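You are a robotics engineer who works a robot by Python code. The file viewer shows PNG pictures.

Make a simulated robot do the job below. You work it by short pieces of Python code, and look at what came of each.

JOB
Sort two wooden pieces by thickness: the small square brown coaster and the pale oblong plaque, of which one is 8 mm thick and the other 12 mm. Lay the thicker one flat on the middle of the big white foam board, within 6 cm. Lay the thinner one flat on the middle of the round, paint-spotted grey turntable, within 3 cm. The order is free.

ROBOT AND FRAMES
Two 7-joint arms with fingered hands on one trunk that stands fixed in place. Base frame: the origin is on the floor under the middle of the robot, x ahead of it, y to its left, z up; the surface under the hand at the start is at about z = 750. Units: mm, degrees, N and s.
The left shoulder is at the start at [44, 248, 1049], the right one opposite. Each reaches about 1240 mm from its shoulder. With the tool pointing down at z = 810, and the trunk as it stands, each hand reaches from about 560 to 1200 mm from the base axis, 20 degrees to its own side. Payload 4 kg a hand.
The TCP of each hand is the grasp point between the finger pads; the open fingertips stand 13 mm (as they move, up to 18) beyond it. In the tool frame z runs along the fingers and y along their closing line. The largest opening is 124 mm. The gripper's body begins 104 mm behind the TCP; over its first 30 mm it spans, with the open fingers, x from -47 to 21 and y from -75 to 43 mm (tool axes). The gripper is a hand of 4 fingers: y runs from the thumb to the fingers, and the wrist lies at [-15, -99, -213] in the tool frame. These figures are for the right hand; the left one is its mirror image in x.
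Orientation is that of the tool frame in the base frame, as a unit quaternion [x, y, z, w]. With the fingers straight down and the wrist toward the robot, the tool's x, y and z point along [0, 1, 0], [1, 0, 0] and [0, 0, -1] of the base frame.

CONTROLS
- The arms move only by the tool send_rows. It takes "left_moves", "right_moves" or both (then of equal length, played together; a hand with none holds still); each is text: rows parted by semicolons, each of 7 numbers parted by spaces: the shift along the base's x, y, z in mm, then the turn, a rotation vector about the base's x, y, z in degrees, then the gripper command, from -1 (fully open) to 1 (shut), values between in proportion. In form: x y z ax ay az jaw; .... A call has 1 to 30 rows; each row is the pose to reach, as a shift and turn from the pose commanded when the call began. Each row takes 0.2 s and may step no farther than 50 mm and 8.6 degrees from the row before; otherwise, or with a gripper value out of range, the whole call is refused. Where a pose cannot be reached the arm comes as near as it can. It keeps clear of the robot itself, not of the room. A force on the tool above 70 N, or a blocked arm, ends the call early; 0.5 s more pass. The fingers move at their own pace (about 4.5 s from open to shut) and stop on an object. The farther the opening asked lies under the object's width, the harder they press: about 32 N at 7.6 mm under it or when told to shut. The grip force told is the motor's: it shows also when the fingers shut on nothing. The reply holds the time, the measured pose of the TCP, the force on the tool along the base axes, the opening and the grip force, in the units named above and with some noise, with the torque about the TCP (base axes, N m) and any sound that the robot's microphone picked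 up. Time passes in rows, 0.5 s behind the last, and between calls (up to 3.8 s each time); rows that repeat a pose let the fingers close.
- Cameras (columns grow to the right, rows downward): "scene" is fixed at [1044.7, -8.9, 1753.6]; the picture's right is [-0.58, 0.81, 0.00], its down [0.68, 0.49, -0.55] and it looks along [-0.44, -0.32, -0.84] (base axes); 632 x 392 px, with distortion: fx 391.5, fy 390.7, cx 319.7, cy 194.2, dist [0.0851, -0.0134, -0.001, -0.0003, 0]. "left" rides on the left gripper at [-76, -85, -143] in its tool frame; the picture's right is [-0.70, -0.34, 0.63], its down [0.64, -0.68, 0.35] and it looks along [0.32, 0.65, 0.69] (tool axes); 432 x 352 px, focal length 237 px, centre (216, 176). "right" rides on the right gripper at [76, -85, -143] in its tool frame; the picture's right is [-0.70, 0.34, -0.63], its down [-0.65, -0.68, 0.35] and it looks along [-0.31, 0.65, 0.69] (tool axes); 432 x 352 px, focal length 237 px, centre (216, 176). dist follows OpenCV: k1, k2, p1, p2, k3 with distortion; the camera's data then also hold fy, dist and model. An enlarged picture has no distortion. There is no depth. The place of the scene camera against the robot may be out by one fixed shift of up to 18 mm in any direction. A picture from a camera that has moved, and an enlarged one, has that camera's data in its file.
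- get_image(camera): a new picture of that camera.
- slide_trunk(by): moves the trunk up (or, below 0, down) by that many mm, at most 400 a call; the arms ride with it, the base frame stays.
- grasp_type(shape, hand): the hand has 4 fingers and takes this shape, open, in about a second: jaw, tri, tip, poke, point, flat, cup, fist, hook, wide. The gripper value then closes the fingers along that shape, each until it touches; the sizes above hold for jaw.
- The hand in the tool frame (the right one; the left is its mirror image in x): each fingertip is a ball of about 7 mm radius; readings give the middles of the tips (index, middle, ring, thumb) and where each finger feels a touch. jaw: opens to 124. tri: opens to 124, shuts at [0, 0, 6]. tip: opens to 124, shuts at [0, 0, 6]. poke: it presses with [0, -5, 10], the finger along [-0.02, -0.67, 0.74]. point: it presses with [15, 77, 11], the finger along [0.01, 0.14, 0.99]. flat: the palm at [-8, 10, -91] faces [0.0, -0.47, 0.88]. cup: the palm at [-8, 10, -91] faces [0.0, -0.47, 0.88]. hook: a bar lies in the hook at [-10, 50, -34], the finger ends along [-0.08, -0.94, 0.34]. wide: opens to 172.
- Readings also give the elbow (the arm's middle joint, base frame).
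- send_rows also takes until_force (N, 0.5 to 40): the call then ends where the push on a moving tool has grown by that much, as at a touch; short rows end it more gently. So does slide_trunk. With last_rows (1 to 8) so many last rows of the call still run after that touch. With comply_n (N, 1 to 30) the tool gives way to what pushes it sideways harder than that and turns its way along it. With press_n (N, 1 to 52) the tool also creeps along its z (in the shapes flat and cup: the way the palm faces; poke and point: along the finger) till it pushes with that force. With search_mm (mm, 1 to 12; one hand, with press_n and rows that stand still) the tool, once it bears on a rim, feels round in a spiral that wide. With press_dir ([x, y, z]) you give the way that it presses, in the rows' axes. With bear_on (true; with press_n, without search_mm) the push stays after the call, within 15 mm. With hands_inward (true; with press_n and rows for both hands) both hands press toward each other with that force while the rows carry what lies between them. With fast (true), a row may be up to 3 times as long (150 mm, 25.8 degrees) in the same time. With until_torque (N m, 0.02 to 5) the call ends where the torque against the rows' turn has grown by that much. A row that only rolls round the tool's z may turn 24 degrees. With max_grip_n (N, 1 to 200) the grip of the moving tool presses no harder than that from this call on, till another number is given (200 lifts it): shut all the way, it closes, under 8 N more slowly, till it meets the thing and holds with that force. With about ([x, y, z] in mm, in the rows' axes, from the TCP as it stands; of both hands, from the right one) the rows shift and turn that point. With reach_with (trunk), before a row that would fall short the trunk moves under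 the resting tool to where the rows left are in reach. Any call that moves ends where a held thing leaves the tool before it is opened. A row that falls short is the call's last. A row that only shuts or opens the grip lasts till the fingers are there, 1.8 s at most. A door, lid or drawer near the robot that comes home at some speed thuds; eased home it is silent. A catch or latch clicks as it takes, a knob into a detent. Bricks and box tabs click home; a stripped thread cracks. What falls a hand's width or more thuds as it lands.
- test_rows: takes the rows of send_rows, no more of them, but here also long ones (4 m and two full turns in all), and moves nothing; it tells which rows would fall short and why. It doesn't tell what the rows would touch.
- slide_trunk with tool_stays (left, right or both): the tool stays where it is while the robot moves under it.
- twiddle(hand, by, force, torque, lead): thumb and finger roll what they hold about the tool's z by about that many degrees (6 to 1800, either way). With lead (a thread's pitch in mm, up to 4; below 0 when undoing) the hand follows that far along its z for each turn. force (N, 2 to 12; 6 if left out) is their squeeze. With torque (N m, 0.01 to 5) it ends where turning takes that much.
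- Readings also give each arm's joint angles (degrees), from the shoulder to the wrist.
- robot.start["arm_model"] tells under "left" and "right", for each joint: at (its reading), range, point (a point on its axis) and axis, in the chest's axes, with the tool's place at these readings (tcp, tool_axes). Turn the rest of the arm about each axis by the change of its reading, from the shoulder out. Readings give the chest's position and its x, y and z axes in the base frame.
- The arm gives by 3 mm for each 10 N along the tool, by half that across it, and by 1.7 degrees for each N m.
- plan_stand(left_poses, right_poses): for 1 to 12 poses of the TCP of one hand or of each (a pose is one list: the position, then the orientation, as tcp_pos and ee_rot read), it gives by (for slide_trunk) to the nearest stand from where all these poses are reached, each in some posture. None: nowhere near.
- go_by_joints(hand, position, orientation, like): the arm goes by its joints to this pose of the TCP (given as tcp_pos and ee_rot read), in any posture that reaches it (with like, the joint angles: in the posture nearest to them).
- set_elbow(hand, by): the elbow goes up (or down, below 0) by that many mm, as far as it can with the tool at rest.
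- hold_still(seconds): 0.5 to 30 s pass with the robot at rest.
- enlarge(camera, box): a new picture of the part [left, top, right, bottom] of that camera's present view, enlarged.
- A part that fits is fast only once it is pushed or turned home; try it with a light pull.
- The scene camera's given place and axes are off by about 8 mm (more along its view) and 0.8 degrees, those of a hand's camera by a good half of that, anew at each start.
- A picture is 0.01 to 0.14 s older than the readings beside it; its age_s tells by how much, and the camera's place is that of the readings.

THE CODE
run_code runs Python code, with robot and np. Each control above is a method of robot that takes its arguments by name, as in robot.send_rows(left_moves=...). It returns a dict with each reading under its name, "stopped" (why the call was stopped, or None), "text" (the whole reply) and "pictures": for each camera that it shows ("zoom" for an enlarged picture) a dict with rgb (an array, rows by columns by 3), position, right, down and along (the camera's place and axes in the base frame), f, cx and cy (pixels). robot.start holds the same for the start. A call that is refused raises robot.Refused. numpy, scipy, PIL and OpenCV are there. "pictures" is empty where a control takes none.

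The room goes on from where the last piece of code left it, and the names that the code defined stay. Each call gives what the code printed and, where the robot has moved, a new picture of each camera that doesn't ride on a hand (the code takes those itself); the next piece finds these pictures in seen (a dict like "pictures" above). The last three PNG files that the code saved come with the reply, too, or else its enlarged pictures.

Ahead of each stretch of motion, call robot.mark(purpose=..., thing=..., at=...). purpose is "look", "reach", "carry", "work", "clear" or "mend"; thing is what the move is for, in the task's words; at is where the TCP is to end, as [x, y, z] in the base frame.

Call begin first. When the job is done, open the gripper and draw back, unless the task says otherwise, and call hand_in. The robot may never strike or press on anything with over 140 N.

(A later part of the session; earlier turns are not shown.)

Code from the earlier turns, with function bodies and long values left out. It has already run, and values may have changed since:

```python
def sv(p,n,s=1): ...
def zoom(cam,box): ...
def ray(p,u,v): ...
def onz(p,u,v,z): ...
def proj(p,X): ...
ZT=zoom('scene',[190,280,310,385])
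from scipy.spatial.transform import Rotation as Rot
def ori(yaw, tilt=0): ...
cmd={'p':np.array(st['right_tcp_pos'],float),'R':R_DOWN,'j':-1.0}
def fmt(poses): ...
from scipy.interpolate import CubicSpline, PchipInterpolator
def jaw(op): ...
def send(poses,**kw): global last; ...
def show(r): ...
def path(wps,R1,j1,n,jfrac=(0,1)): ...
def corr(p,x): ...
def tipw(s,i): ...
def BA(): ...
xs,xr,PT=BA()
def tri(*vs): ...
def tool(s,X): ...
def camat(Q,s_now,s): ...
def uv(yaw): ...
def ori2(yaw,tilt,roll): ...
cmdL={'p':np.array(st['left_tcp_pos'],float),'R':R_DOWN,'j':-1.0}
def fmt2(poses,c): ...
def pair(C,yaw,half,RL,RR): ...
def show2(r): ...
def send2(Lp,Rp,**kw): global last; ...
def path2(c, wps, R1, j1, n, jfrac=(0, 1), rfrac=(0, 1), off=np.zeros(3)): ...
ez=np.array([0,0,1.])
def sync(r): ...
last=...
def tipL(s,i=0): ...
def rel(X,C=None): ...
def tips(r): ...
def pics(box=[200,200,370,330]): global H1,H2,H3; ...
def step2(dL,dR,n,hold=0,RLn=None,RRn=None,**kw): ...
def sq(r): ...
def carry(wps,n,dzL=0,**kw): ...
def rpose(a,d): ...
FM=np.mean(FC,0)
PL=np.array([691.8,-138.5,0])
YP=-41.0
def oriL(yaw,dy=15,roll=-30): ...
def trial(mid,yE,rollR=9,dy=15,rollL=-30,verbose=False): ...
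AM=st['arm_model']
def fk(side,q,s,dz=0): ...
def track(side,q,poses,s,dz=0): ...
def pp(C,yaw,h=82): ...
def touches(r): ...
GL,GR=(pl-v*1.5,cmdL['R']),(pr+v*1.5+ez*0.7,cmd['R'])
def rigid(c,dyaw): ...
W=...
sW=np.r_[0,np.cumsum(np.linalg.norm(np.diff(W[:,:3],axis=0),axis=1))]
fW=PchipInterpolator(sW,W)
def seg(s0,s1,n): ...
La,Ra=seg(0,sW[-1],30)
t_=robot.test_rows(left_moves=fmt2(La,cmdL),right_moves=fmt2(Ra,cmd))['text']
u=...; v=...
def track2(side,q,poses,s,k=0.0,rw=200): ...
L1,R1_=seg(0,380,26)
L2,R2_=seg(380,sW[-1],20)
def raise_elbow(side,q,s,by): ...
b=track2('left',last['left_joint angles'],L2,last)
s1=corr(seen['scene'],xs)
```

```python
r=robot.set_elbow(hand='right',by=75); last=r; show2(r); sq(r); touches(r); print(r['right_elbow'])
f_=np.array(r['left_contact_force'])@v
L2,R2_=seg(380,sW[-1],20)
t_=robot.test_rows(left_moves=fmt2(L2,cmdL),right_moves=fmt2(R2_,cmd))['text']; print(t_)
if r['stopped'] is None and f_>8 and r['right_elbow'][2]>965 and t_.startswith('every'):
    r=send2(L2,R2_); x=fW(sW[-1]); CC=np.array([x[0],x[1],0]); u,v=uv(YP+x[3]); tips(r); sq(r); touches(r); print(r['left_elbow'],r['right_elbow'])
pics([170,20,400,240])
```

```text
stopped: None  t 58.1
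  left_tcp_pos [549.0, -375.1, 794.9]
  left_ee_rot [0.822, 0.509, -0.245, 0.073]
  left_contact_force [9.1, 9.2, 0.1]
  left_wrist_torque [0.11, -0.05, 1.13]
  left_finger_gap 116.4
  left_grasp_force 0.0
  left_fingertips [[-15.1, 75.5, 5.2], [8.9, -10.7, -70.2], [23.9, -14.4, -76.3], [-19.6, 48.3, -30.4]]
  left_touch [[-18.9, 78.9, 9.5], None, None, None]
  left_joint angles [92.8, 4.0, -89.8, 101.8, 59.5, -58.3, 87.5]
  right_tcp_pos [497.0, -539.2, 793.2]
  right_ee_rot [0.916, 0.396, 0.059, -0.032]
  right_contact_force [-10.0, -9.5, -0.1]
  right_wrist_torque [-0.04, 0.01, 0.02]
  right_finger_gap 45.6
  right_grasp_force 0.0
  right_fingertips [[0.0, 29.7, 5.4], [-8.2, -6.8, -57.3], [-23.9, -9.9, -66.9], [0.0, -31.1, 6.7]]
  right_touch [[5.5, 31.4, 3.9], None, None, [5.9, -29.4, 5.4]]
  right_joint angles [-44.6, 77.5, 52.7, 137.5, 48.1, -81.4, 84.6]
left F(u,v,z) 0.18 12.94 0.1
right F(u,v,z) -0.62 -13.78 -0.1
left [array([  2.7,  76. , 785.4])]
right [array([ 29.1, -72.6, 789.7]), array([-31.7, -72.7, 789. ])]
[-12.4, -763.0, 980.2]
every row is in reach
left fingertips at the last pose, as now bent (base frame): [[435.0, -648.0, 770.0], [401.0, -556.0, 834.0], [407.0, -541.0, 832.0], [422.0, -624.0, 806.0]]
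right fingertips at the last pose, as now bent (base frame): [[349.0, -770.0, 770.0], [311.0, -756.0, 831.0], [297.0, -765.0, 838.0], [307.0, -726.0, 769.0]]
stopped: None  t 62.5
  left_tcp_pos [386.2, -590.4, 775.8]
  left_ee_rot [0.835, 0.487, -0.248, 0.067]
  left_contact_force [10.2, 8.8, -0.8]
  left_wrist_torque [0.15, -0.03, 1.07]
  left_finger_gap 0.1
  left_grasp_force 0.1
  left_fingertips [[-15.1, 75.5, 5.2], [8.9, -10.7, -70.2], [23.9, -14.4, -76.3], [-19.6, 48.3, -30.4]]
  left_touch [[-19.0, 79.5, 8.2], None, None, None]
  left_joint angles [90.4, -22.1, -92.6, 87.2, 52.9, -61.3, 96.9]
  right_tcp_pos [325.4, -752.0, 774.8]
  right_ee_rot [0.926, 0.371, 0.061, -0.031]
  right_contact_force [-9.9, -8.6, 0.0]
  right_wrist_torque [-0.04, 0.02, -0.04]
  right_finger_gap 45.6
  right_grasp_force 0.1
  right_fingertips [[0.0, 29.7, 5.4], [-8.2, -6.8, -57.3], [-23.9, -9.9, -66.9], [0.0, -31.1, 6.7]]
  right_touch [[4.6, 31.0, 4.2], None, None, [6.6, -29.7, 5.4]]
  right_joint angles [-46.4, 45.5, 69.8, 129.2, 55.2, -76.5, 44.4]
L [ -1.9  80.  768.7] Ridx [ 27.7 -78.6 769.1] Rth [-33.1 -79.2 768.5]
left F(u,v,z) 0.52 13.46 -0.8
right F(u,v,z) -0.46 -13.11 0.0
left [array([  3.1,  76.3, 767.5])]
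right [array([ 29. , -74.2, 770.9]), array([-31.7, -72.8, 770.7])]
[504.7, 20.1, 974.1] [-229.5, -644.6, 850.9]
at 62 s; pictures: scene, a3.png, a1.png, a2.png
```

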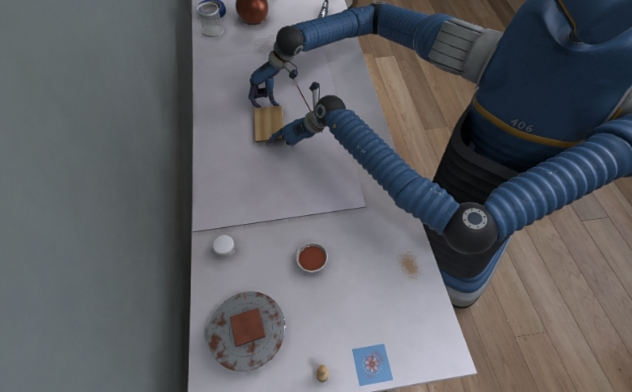

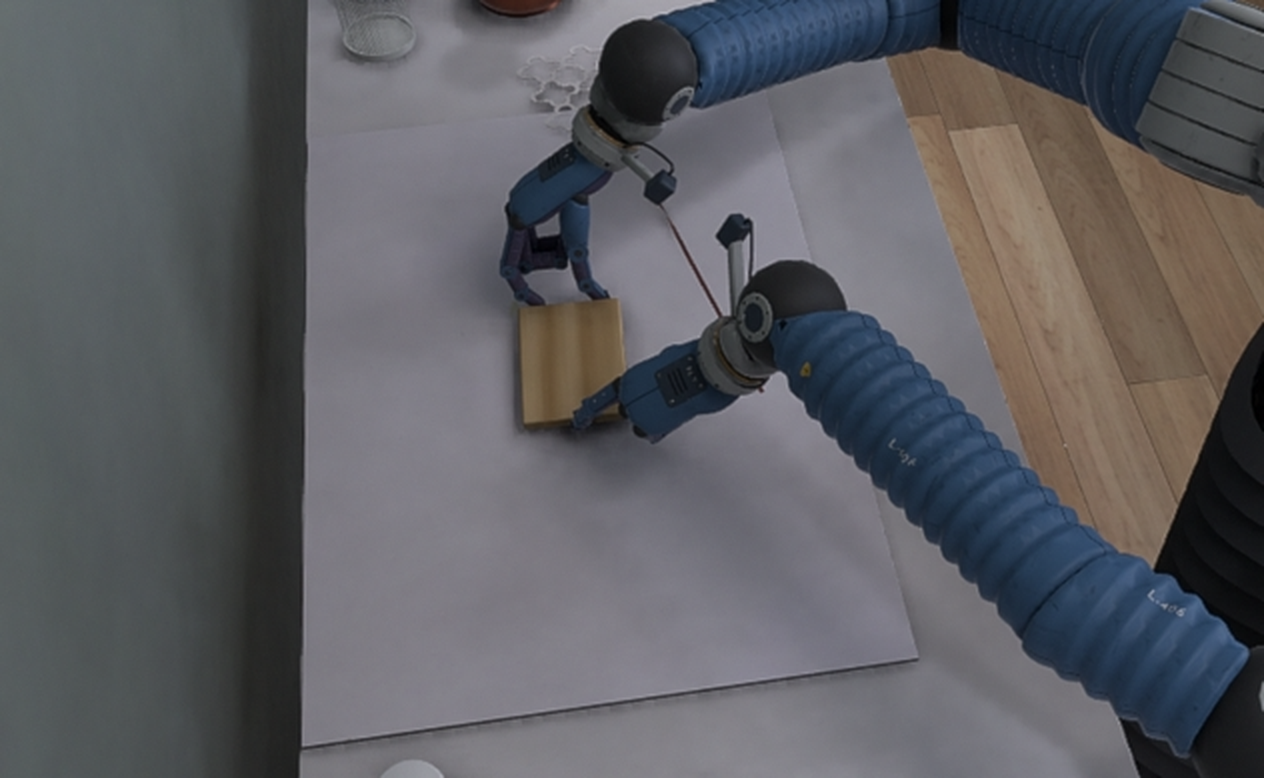

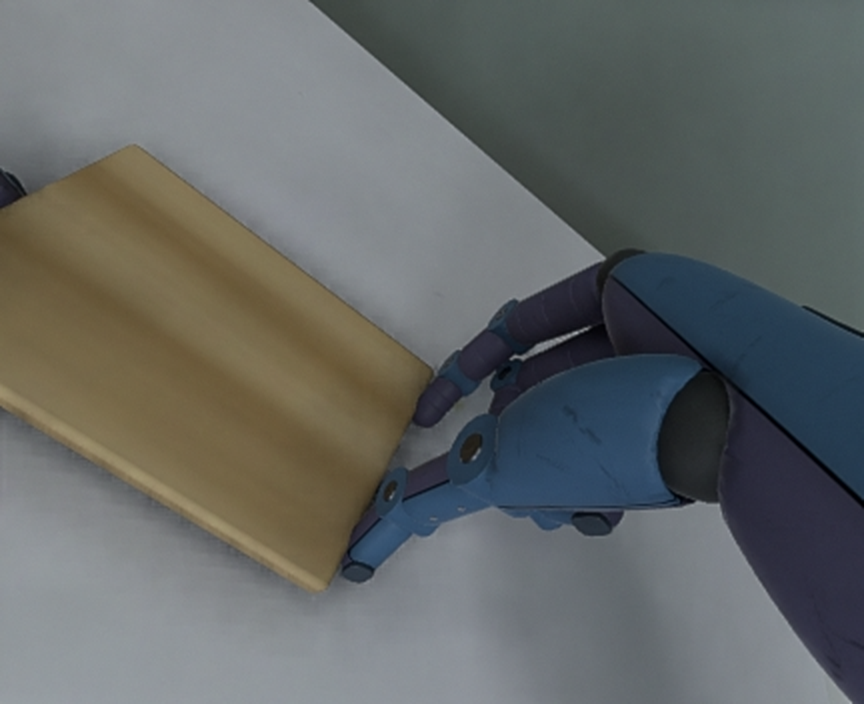

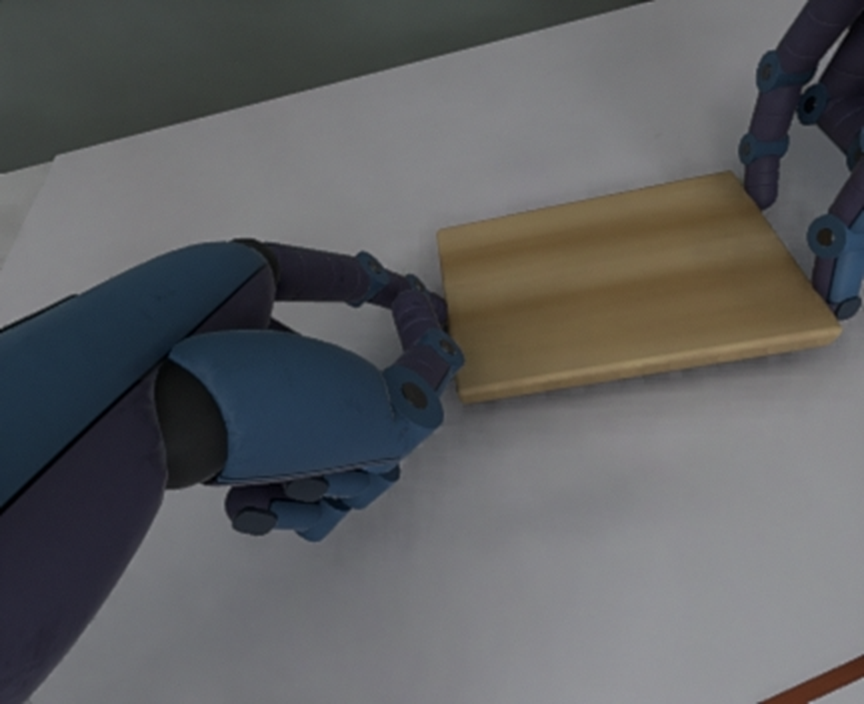

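```python
pl,pr=cmdL['p'].copy(),cmd['p'].copy(); zl,zr=last['left_tcp_pos'][2],last['right_tcp_pos'][2]
ds=[2,4,5.5,7,8.5,10]
r=send2([(pl-ez*d,cmdL['R'],-1) for d in ds],[(pr-ez*d,cmd['R'],cmd['j']) for d in ds],until_force=3)
if r['stopped']:
    cmdL['p']=pl+ez*(r['left_tcp_pos'][2]-zl); cmd['p']=pr+ez*(r['right_tcp_pos'][2]-zr)
tips(r); sq(r); touches(r); print(r['right_elbow']); pics([220,80,330,170])
```

```text
stopped: stopped in row 6 (right hand): the force on the tool changed by as much as was asked; the commanded pose now lies on the row's line, as far along as the tool got  t 64.2
  left_tcp_pos [390.4, -588.7, 768.8]
  left_ee_rot [0.83, 0.496, -0.246, 0.07]
  left_contact_force [5.7, 4.8, -0.7]
  left_wrist_torque [0.06, 0.0, 0.57]
  left_finger_gap 116.0
  left_grasp_force 0.0
  left_fingertips [[-18.3, 72.3, 5.3], [8.9, -10.7, -70.2], [23.9, -14.4, -76.3], [-19.6, 48.3, -30.4]]
  left_touch [[-22.1, 74.5, 9.7], None, None, None]
  left_joint angles [87.1, -21.9, -91.0, 87.3, 49.8, -64.0, 96.2]
  right_tcp_pos [326.1, -753.1, 769.6]
  right_ee_rot [0.926, 0.371, 0.058, -0.03]
  right_contact_force [-4.8, -4.0, 1.8]
  right_wrist_torque [-0.01, 0.03, 0.08]
  right_finger_gap 46.9
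  right_grasp_force 0.0
  right_fingertips [[1.0, 30.1, 4.3], [-8.2, -6.8, -57.3], [-23.9, -9.9, -66.9], [0.1, -31.9, 6.6]]
  right_touch [[6.1, 30.9, 3.7], None, None, [6.3, -30.7, 6.1]]
  right_joint angles [-46.4, 45.3, 69.3, 129.0, 54.7, -76.1, 44.3]
L [ -2.5  82.3 763.7] Ridx [ 29.4 -78.  765.1] Rth [-32.6 -79.4 763.5]
left F(u,v,z) 0.38 7.44 -0.7
right F(u,v,z) -0.35 -6.24 1.8
left [array([  1. ,  77.6, 761.4])]
right [array([ 30.2, -73.1, 766.3]), array([-31.5, -73.3, 764.8])]
[-231.1, -642.9, 848.6]
at 64 s; pictures: scene, a3.png, a1.png, a2.png
```

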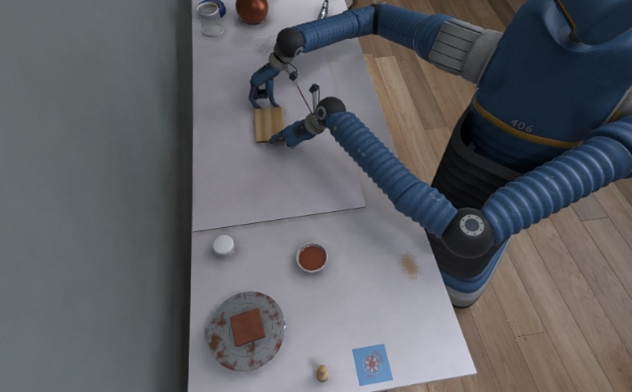

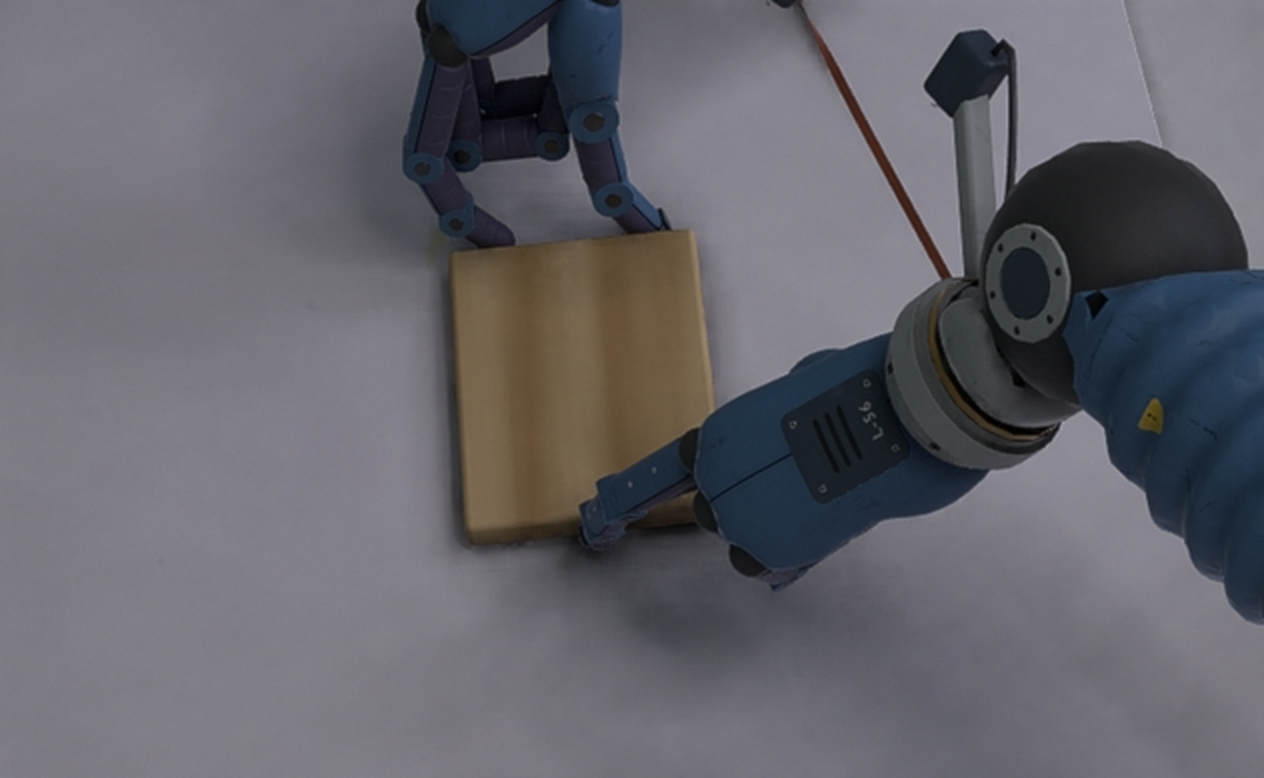

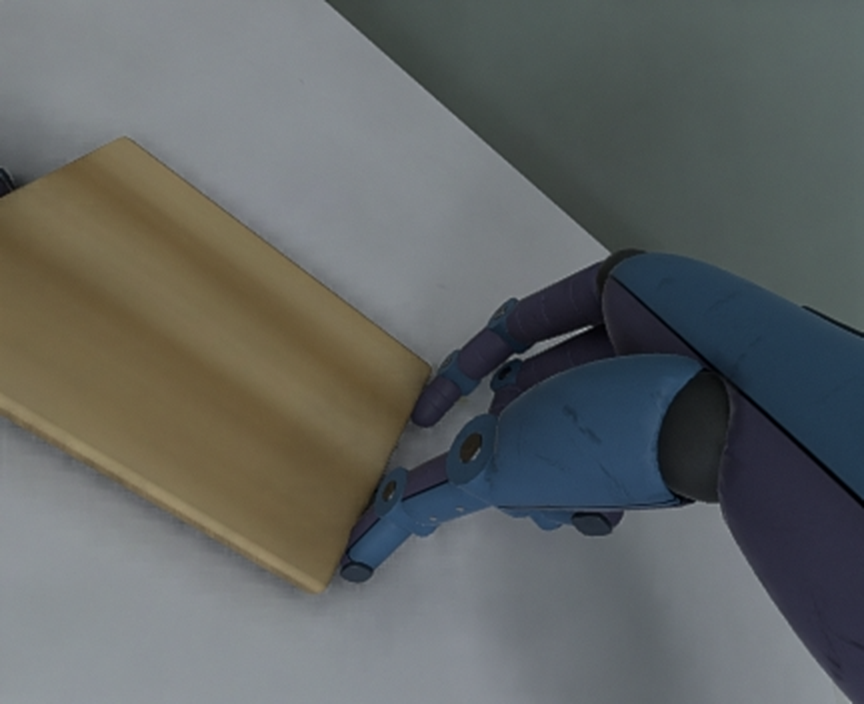

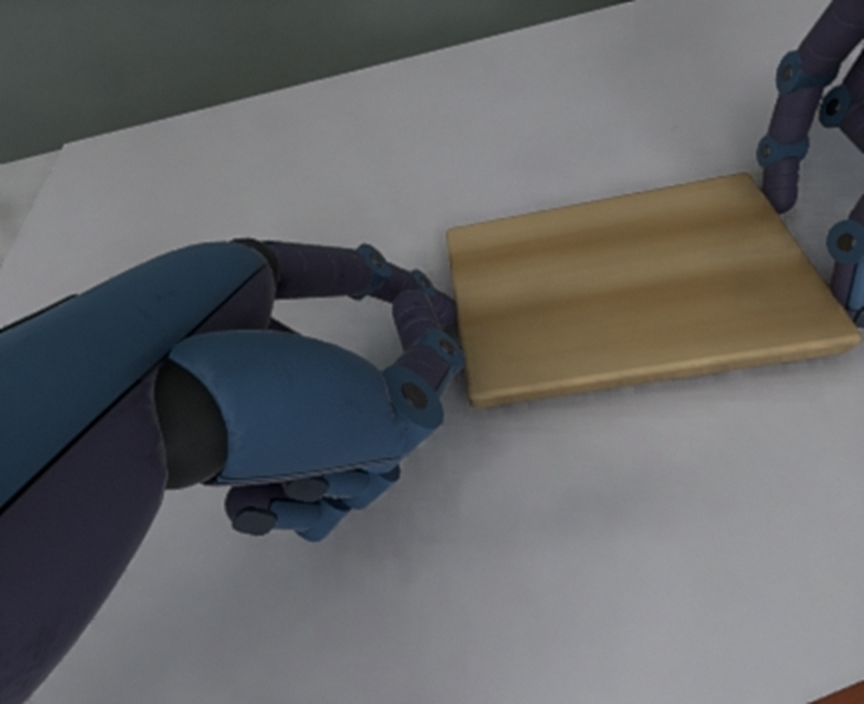

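```python
sync(last); pl,pr=cmdL['p'].copy(),cmd['p'].copy(); j0=cmd['j']
robot.mark(purpose='clear',thing='pale oblong plaque',at=[float(x) for x in (pr-v*20+ez*150).round()])
Lp=[(pl+v*a+ez*b,cmdL['R'],-1) for a,b in[(3,-0.7),(9,-0.7),(16,1),(23,10),(34,30),(52,58),(74,88),(96,116),(113,138),(122,150)]]
Rp=[(pr-v*a+ez*b,cmd['R'],j0+(-1-j0)*c) for a,b,c in[(1,0,0),(3.5,0.5,0),(7,2.5,0),(11,11,.3),(14,30,.6),(16,58,1),(18,88,1),(19,116,1),(20,138,1),(20,150,1)]]
print([int(o[1][2]) for o in track2('right',last['right_joint angles'],Rp,last)])
t_=robot.test_rows(left_moves=fmt2(Lp,cmdL),right_moves=fmt2(Rp,cmd))['text']; print(t_)
if t_.startswith('every'): r=send2(Lp,Rp)
E1=zoom('scene',[170,20,400,240]); sv(E1,'a1.png',2)
E2=zoom('scene',[180,210,420,392]); sv(E2,'a2.png',2)
E3=zoom('scene',[235,95,305,155]); sv(E3,'a3.png',2)
```

```text
[847, 847, 847, 849, 853, 859, 867, 874, 880, 883]
every row is in reach
left fingertips at the last pose, as now bent (base frame): [[527.0, -560.0, 915.0], [494.0, -469.0, 978.0], [499.0, -454.0, 976.0], [518.0, -536.0, 950.0]]
right fingertips at the last pose, as now bent (base frame): [[333.0, -786.0, 914.0], [295.0, -772.0, 974.0], [281.0, -781.0, 982.0], [290.0, -742.0, 912.0]]
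stopped: None  t 66.7
  left_tcp_pos [475.3, -508.2, 917.6]
  left_ee_rot [0.834, 0.488, -0.248, 0.068]
  left_contact_force [-0.2, -0.5, -0.9]
  left_wrist_torque [0.0, 0.03, 0.04]
  left_finger_gap 0.0
  left_grasp_force 0.1
  left_fingertips [[-14.7, 75.9, 4.9], [8.9, -10.7, -70.2], [23.9, -14.4, -76.3], [-19.6, 48.3, -30.4]]
  left_joint angles [105.4, -11.0, -87.5, 92.3, 70.4, -59.2, 90.5]
  right_tcp_pos [312.4, -765.1, 916.9]
  right_ee_rot [0.926, 0.37, 0.06, -0.031]
  right_contact_force [0.0, 0.6, -0.2]
  right_wrist_torque [0.02, -0.02, 0.03]
  right_finger_gap 115.7
  right_grasp_force 0.1
  right_fingertips [[-0.1, 69.0, 4.2], [-7.9, -8.1, -56.6], [-23.9, -9.9, -66.9], [-0.6, -67.9, 1.5]]
  right_joint angles [-46.2, 51.8, 87.1, 127.8, 67.2, -90.2, 42.4]
at 67 s; pictures: scene, a1.png, a2.png, a3.png
```

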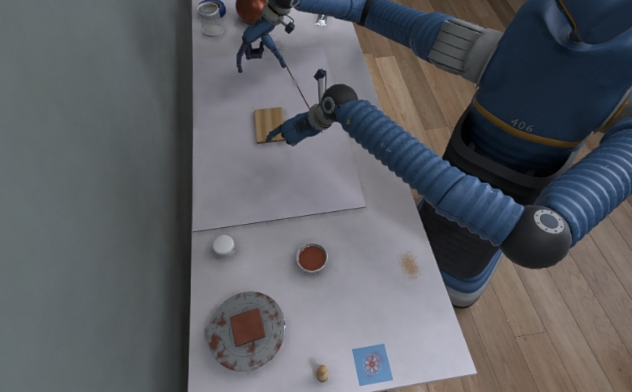

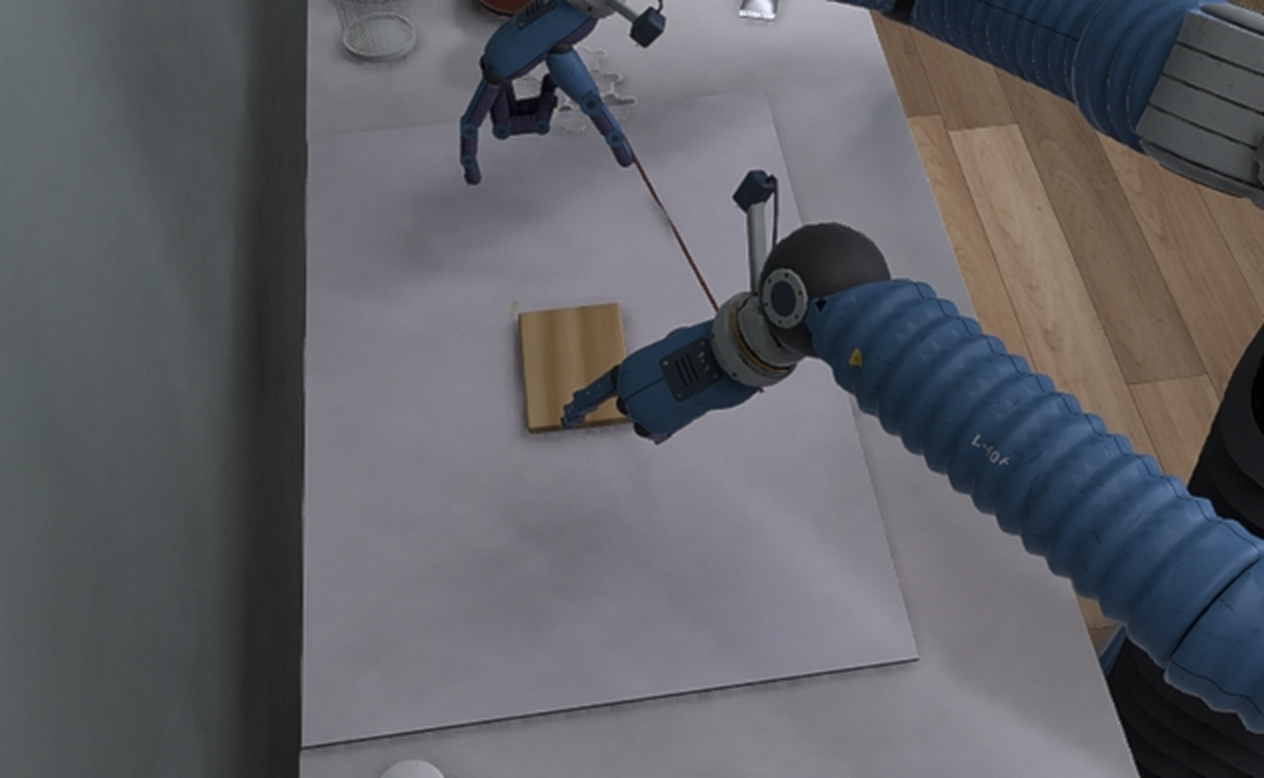

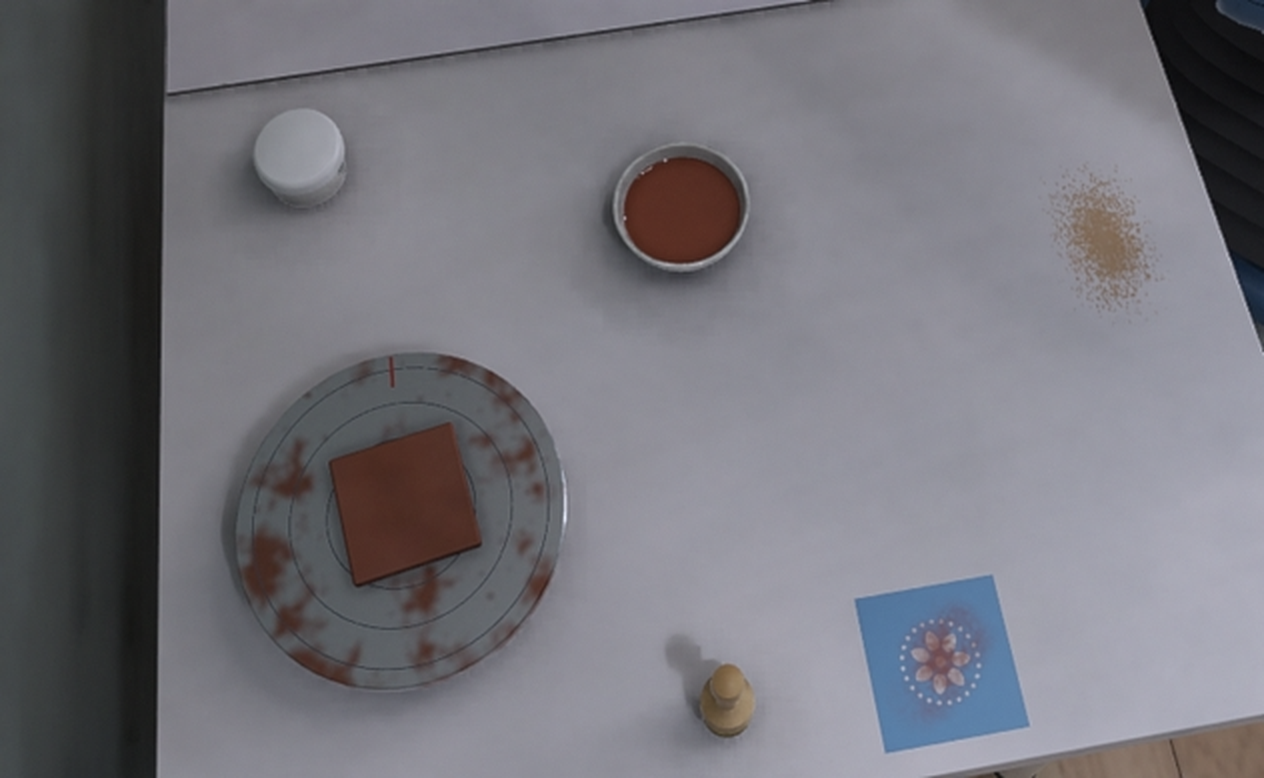

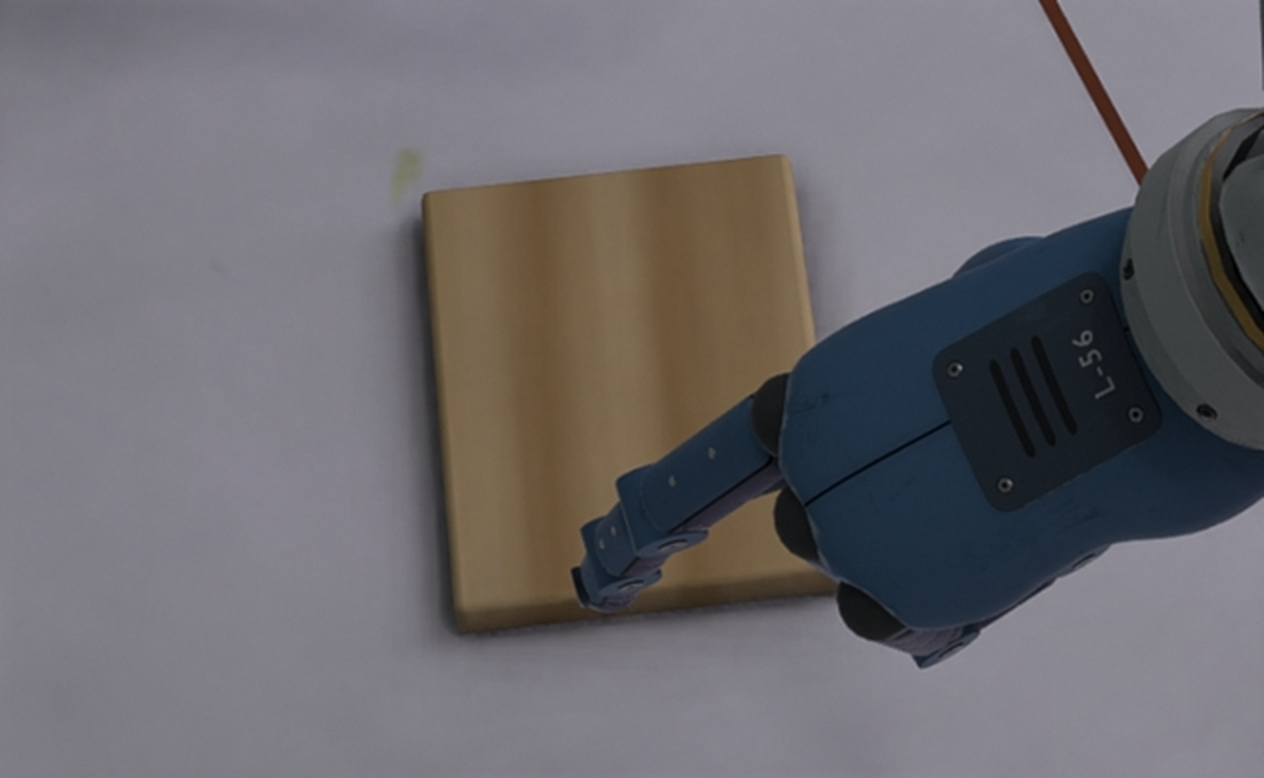

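```python
e3=corr(E3,xs); pc=(onz(e3,789/2,152/2,767.5)+onz(e3,455/2,612/2,767.5))/2; print(pc,np.linalg.norm((pc-FM)[:2]))
e2=corr(E2,xs); c_=np.mean([onz(e2,a/2,b/2,812) for a,b in[(329,461),(451,422),(481,542),(355,583)]],0); print(c_,np.linalg.norm((c_-onz(corr(ZT,xs),303,182.5,804))[:2]))
```

```text
[ 388.29 -695.85  767.5 ] 13.398101231383174
[ 943.37 -297.37  812.  ] 4.4559190902126975
at 67 s; pictures: none, as the robot has not moved
```

Request:
hand_in()

```text
Handed in.
```

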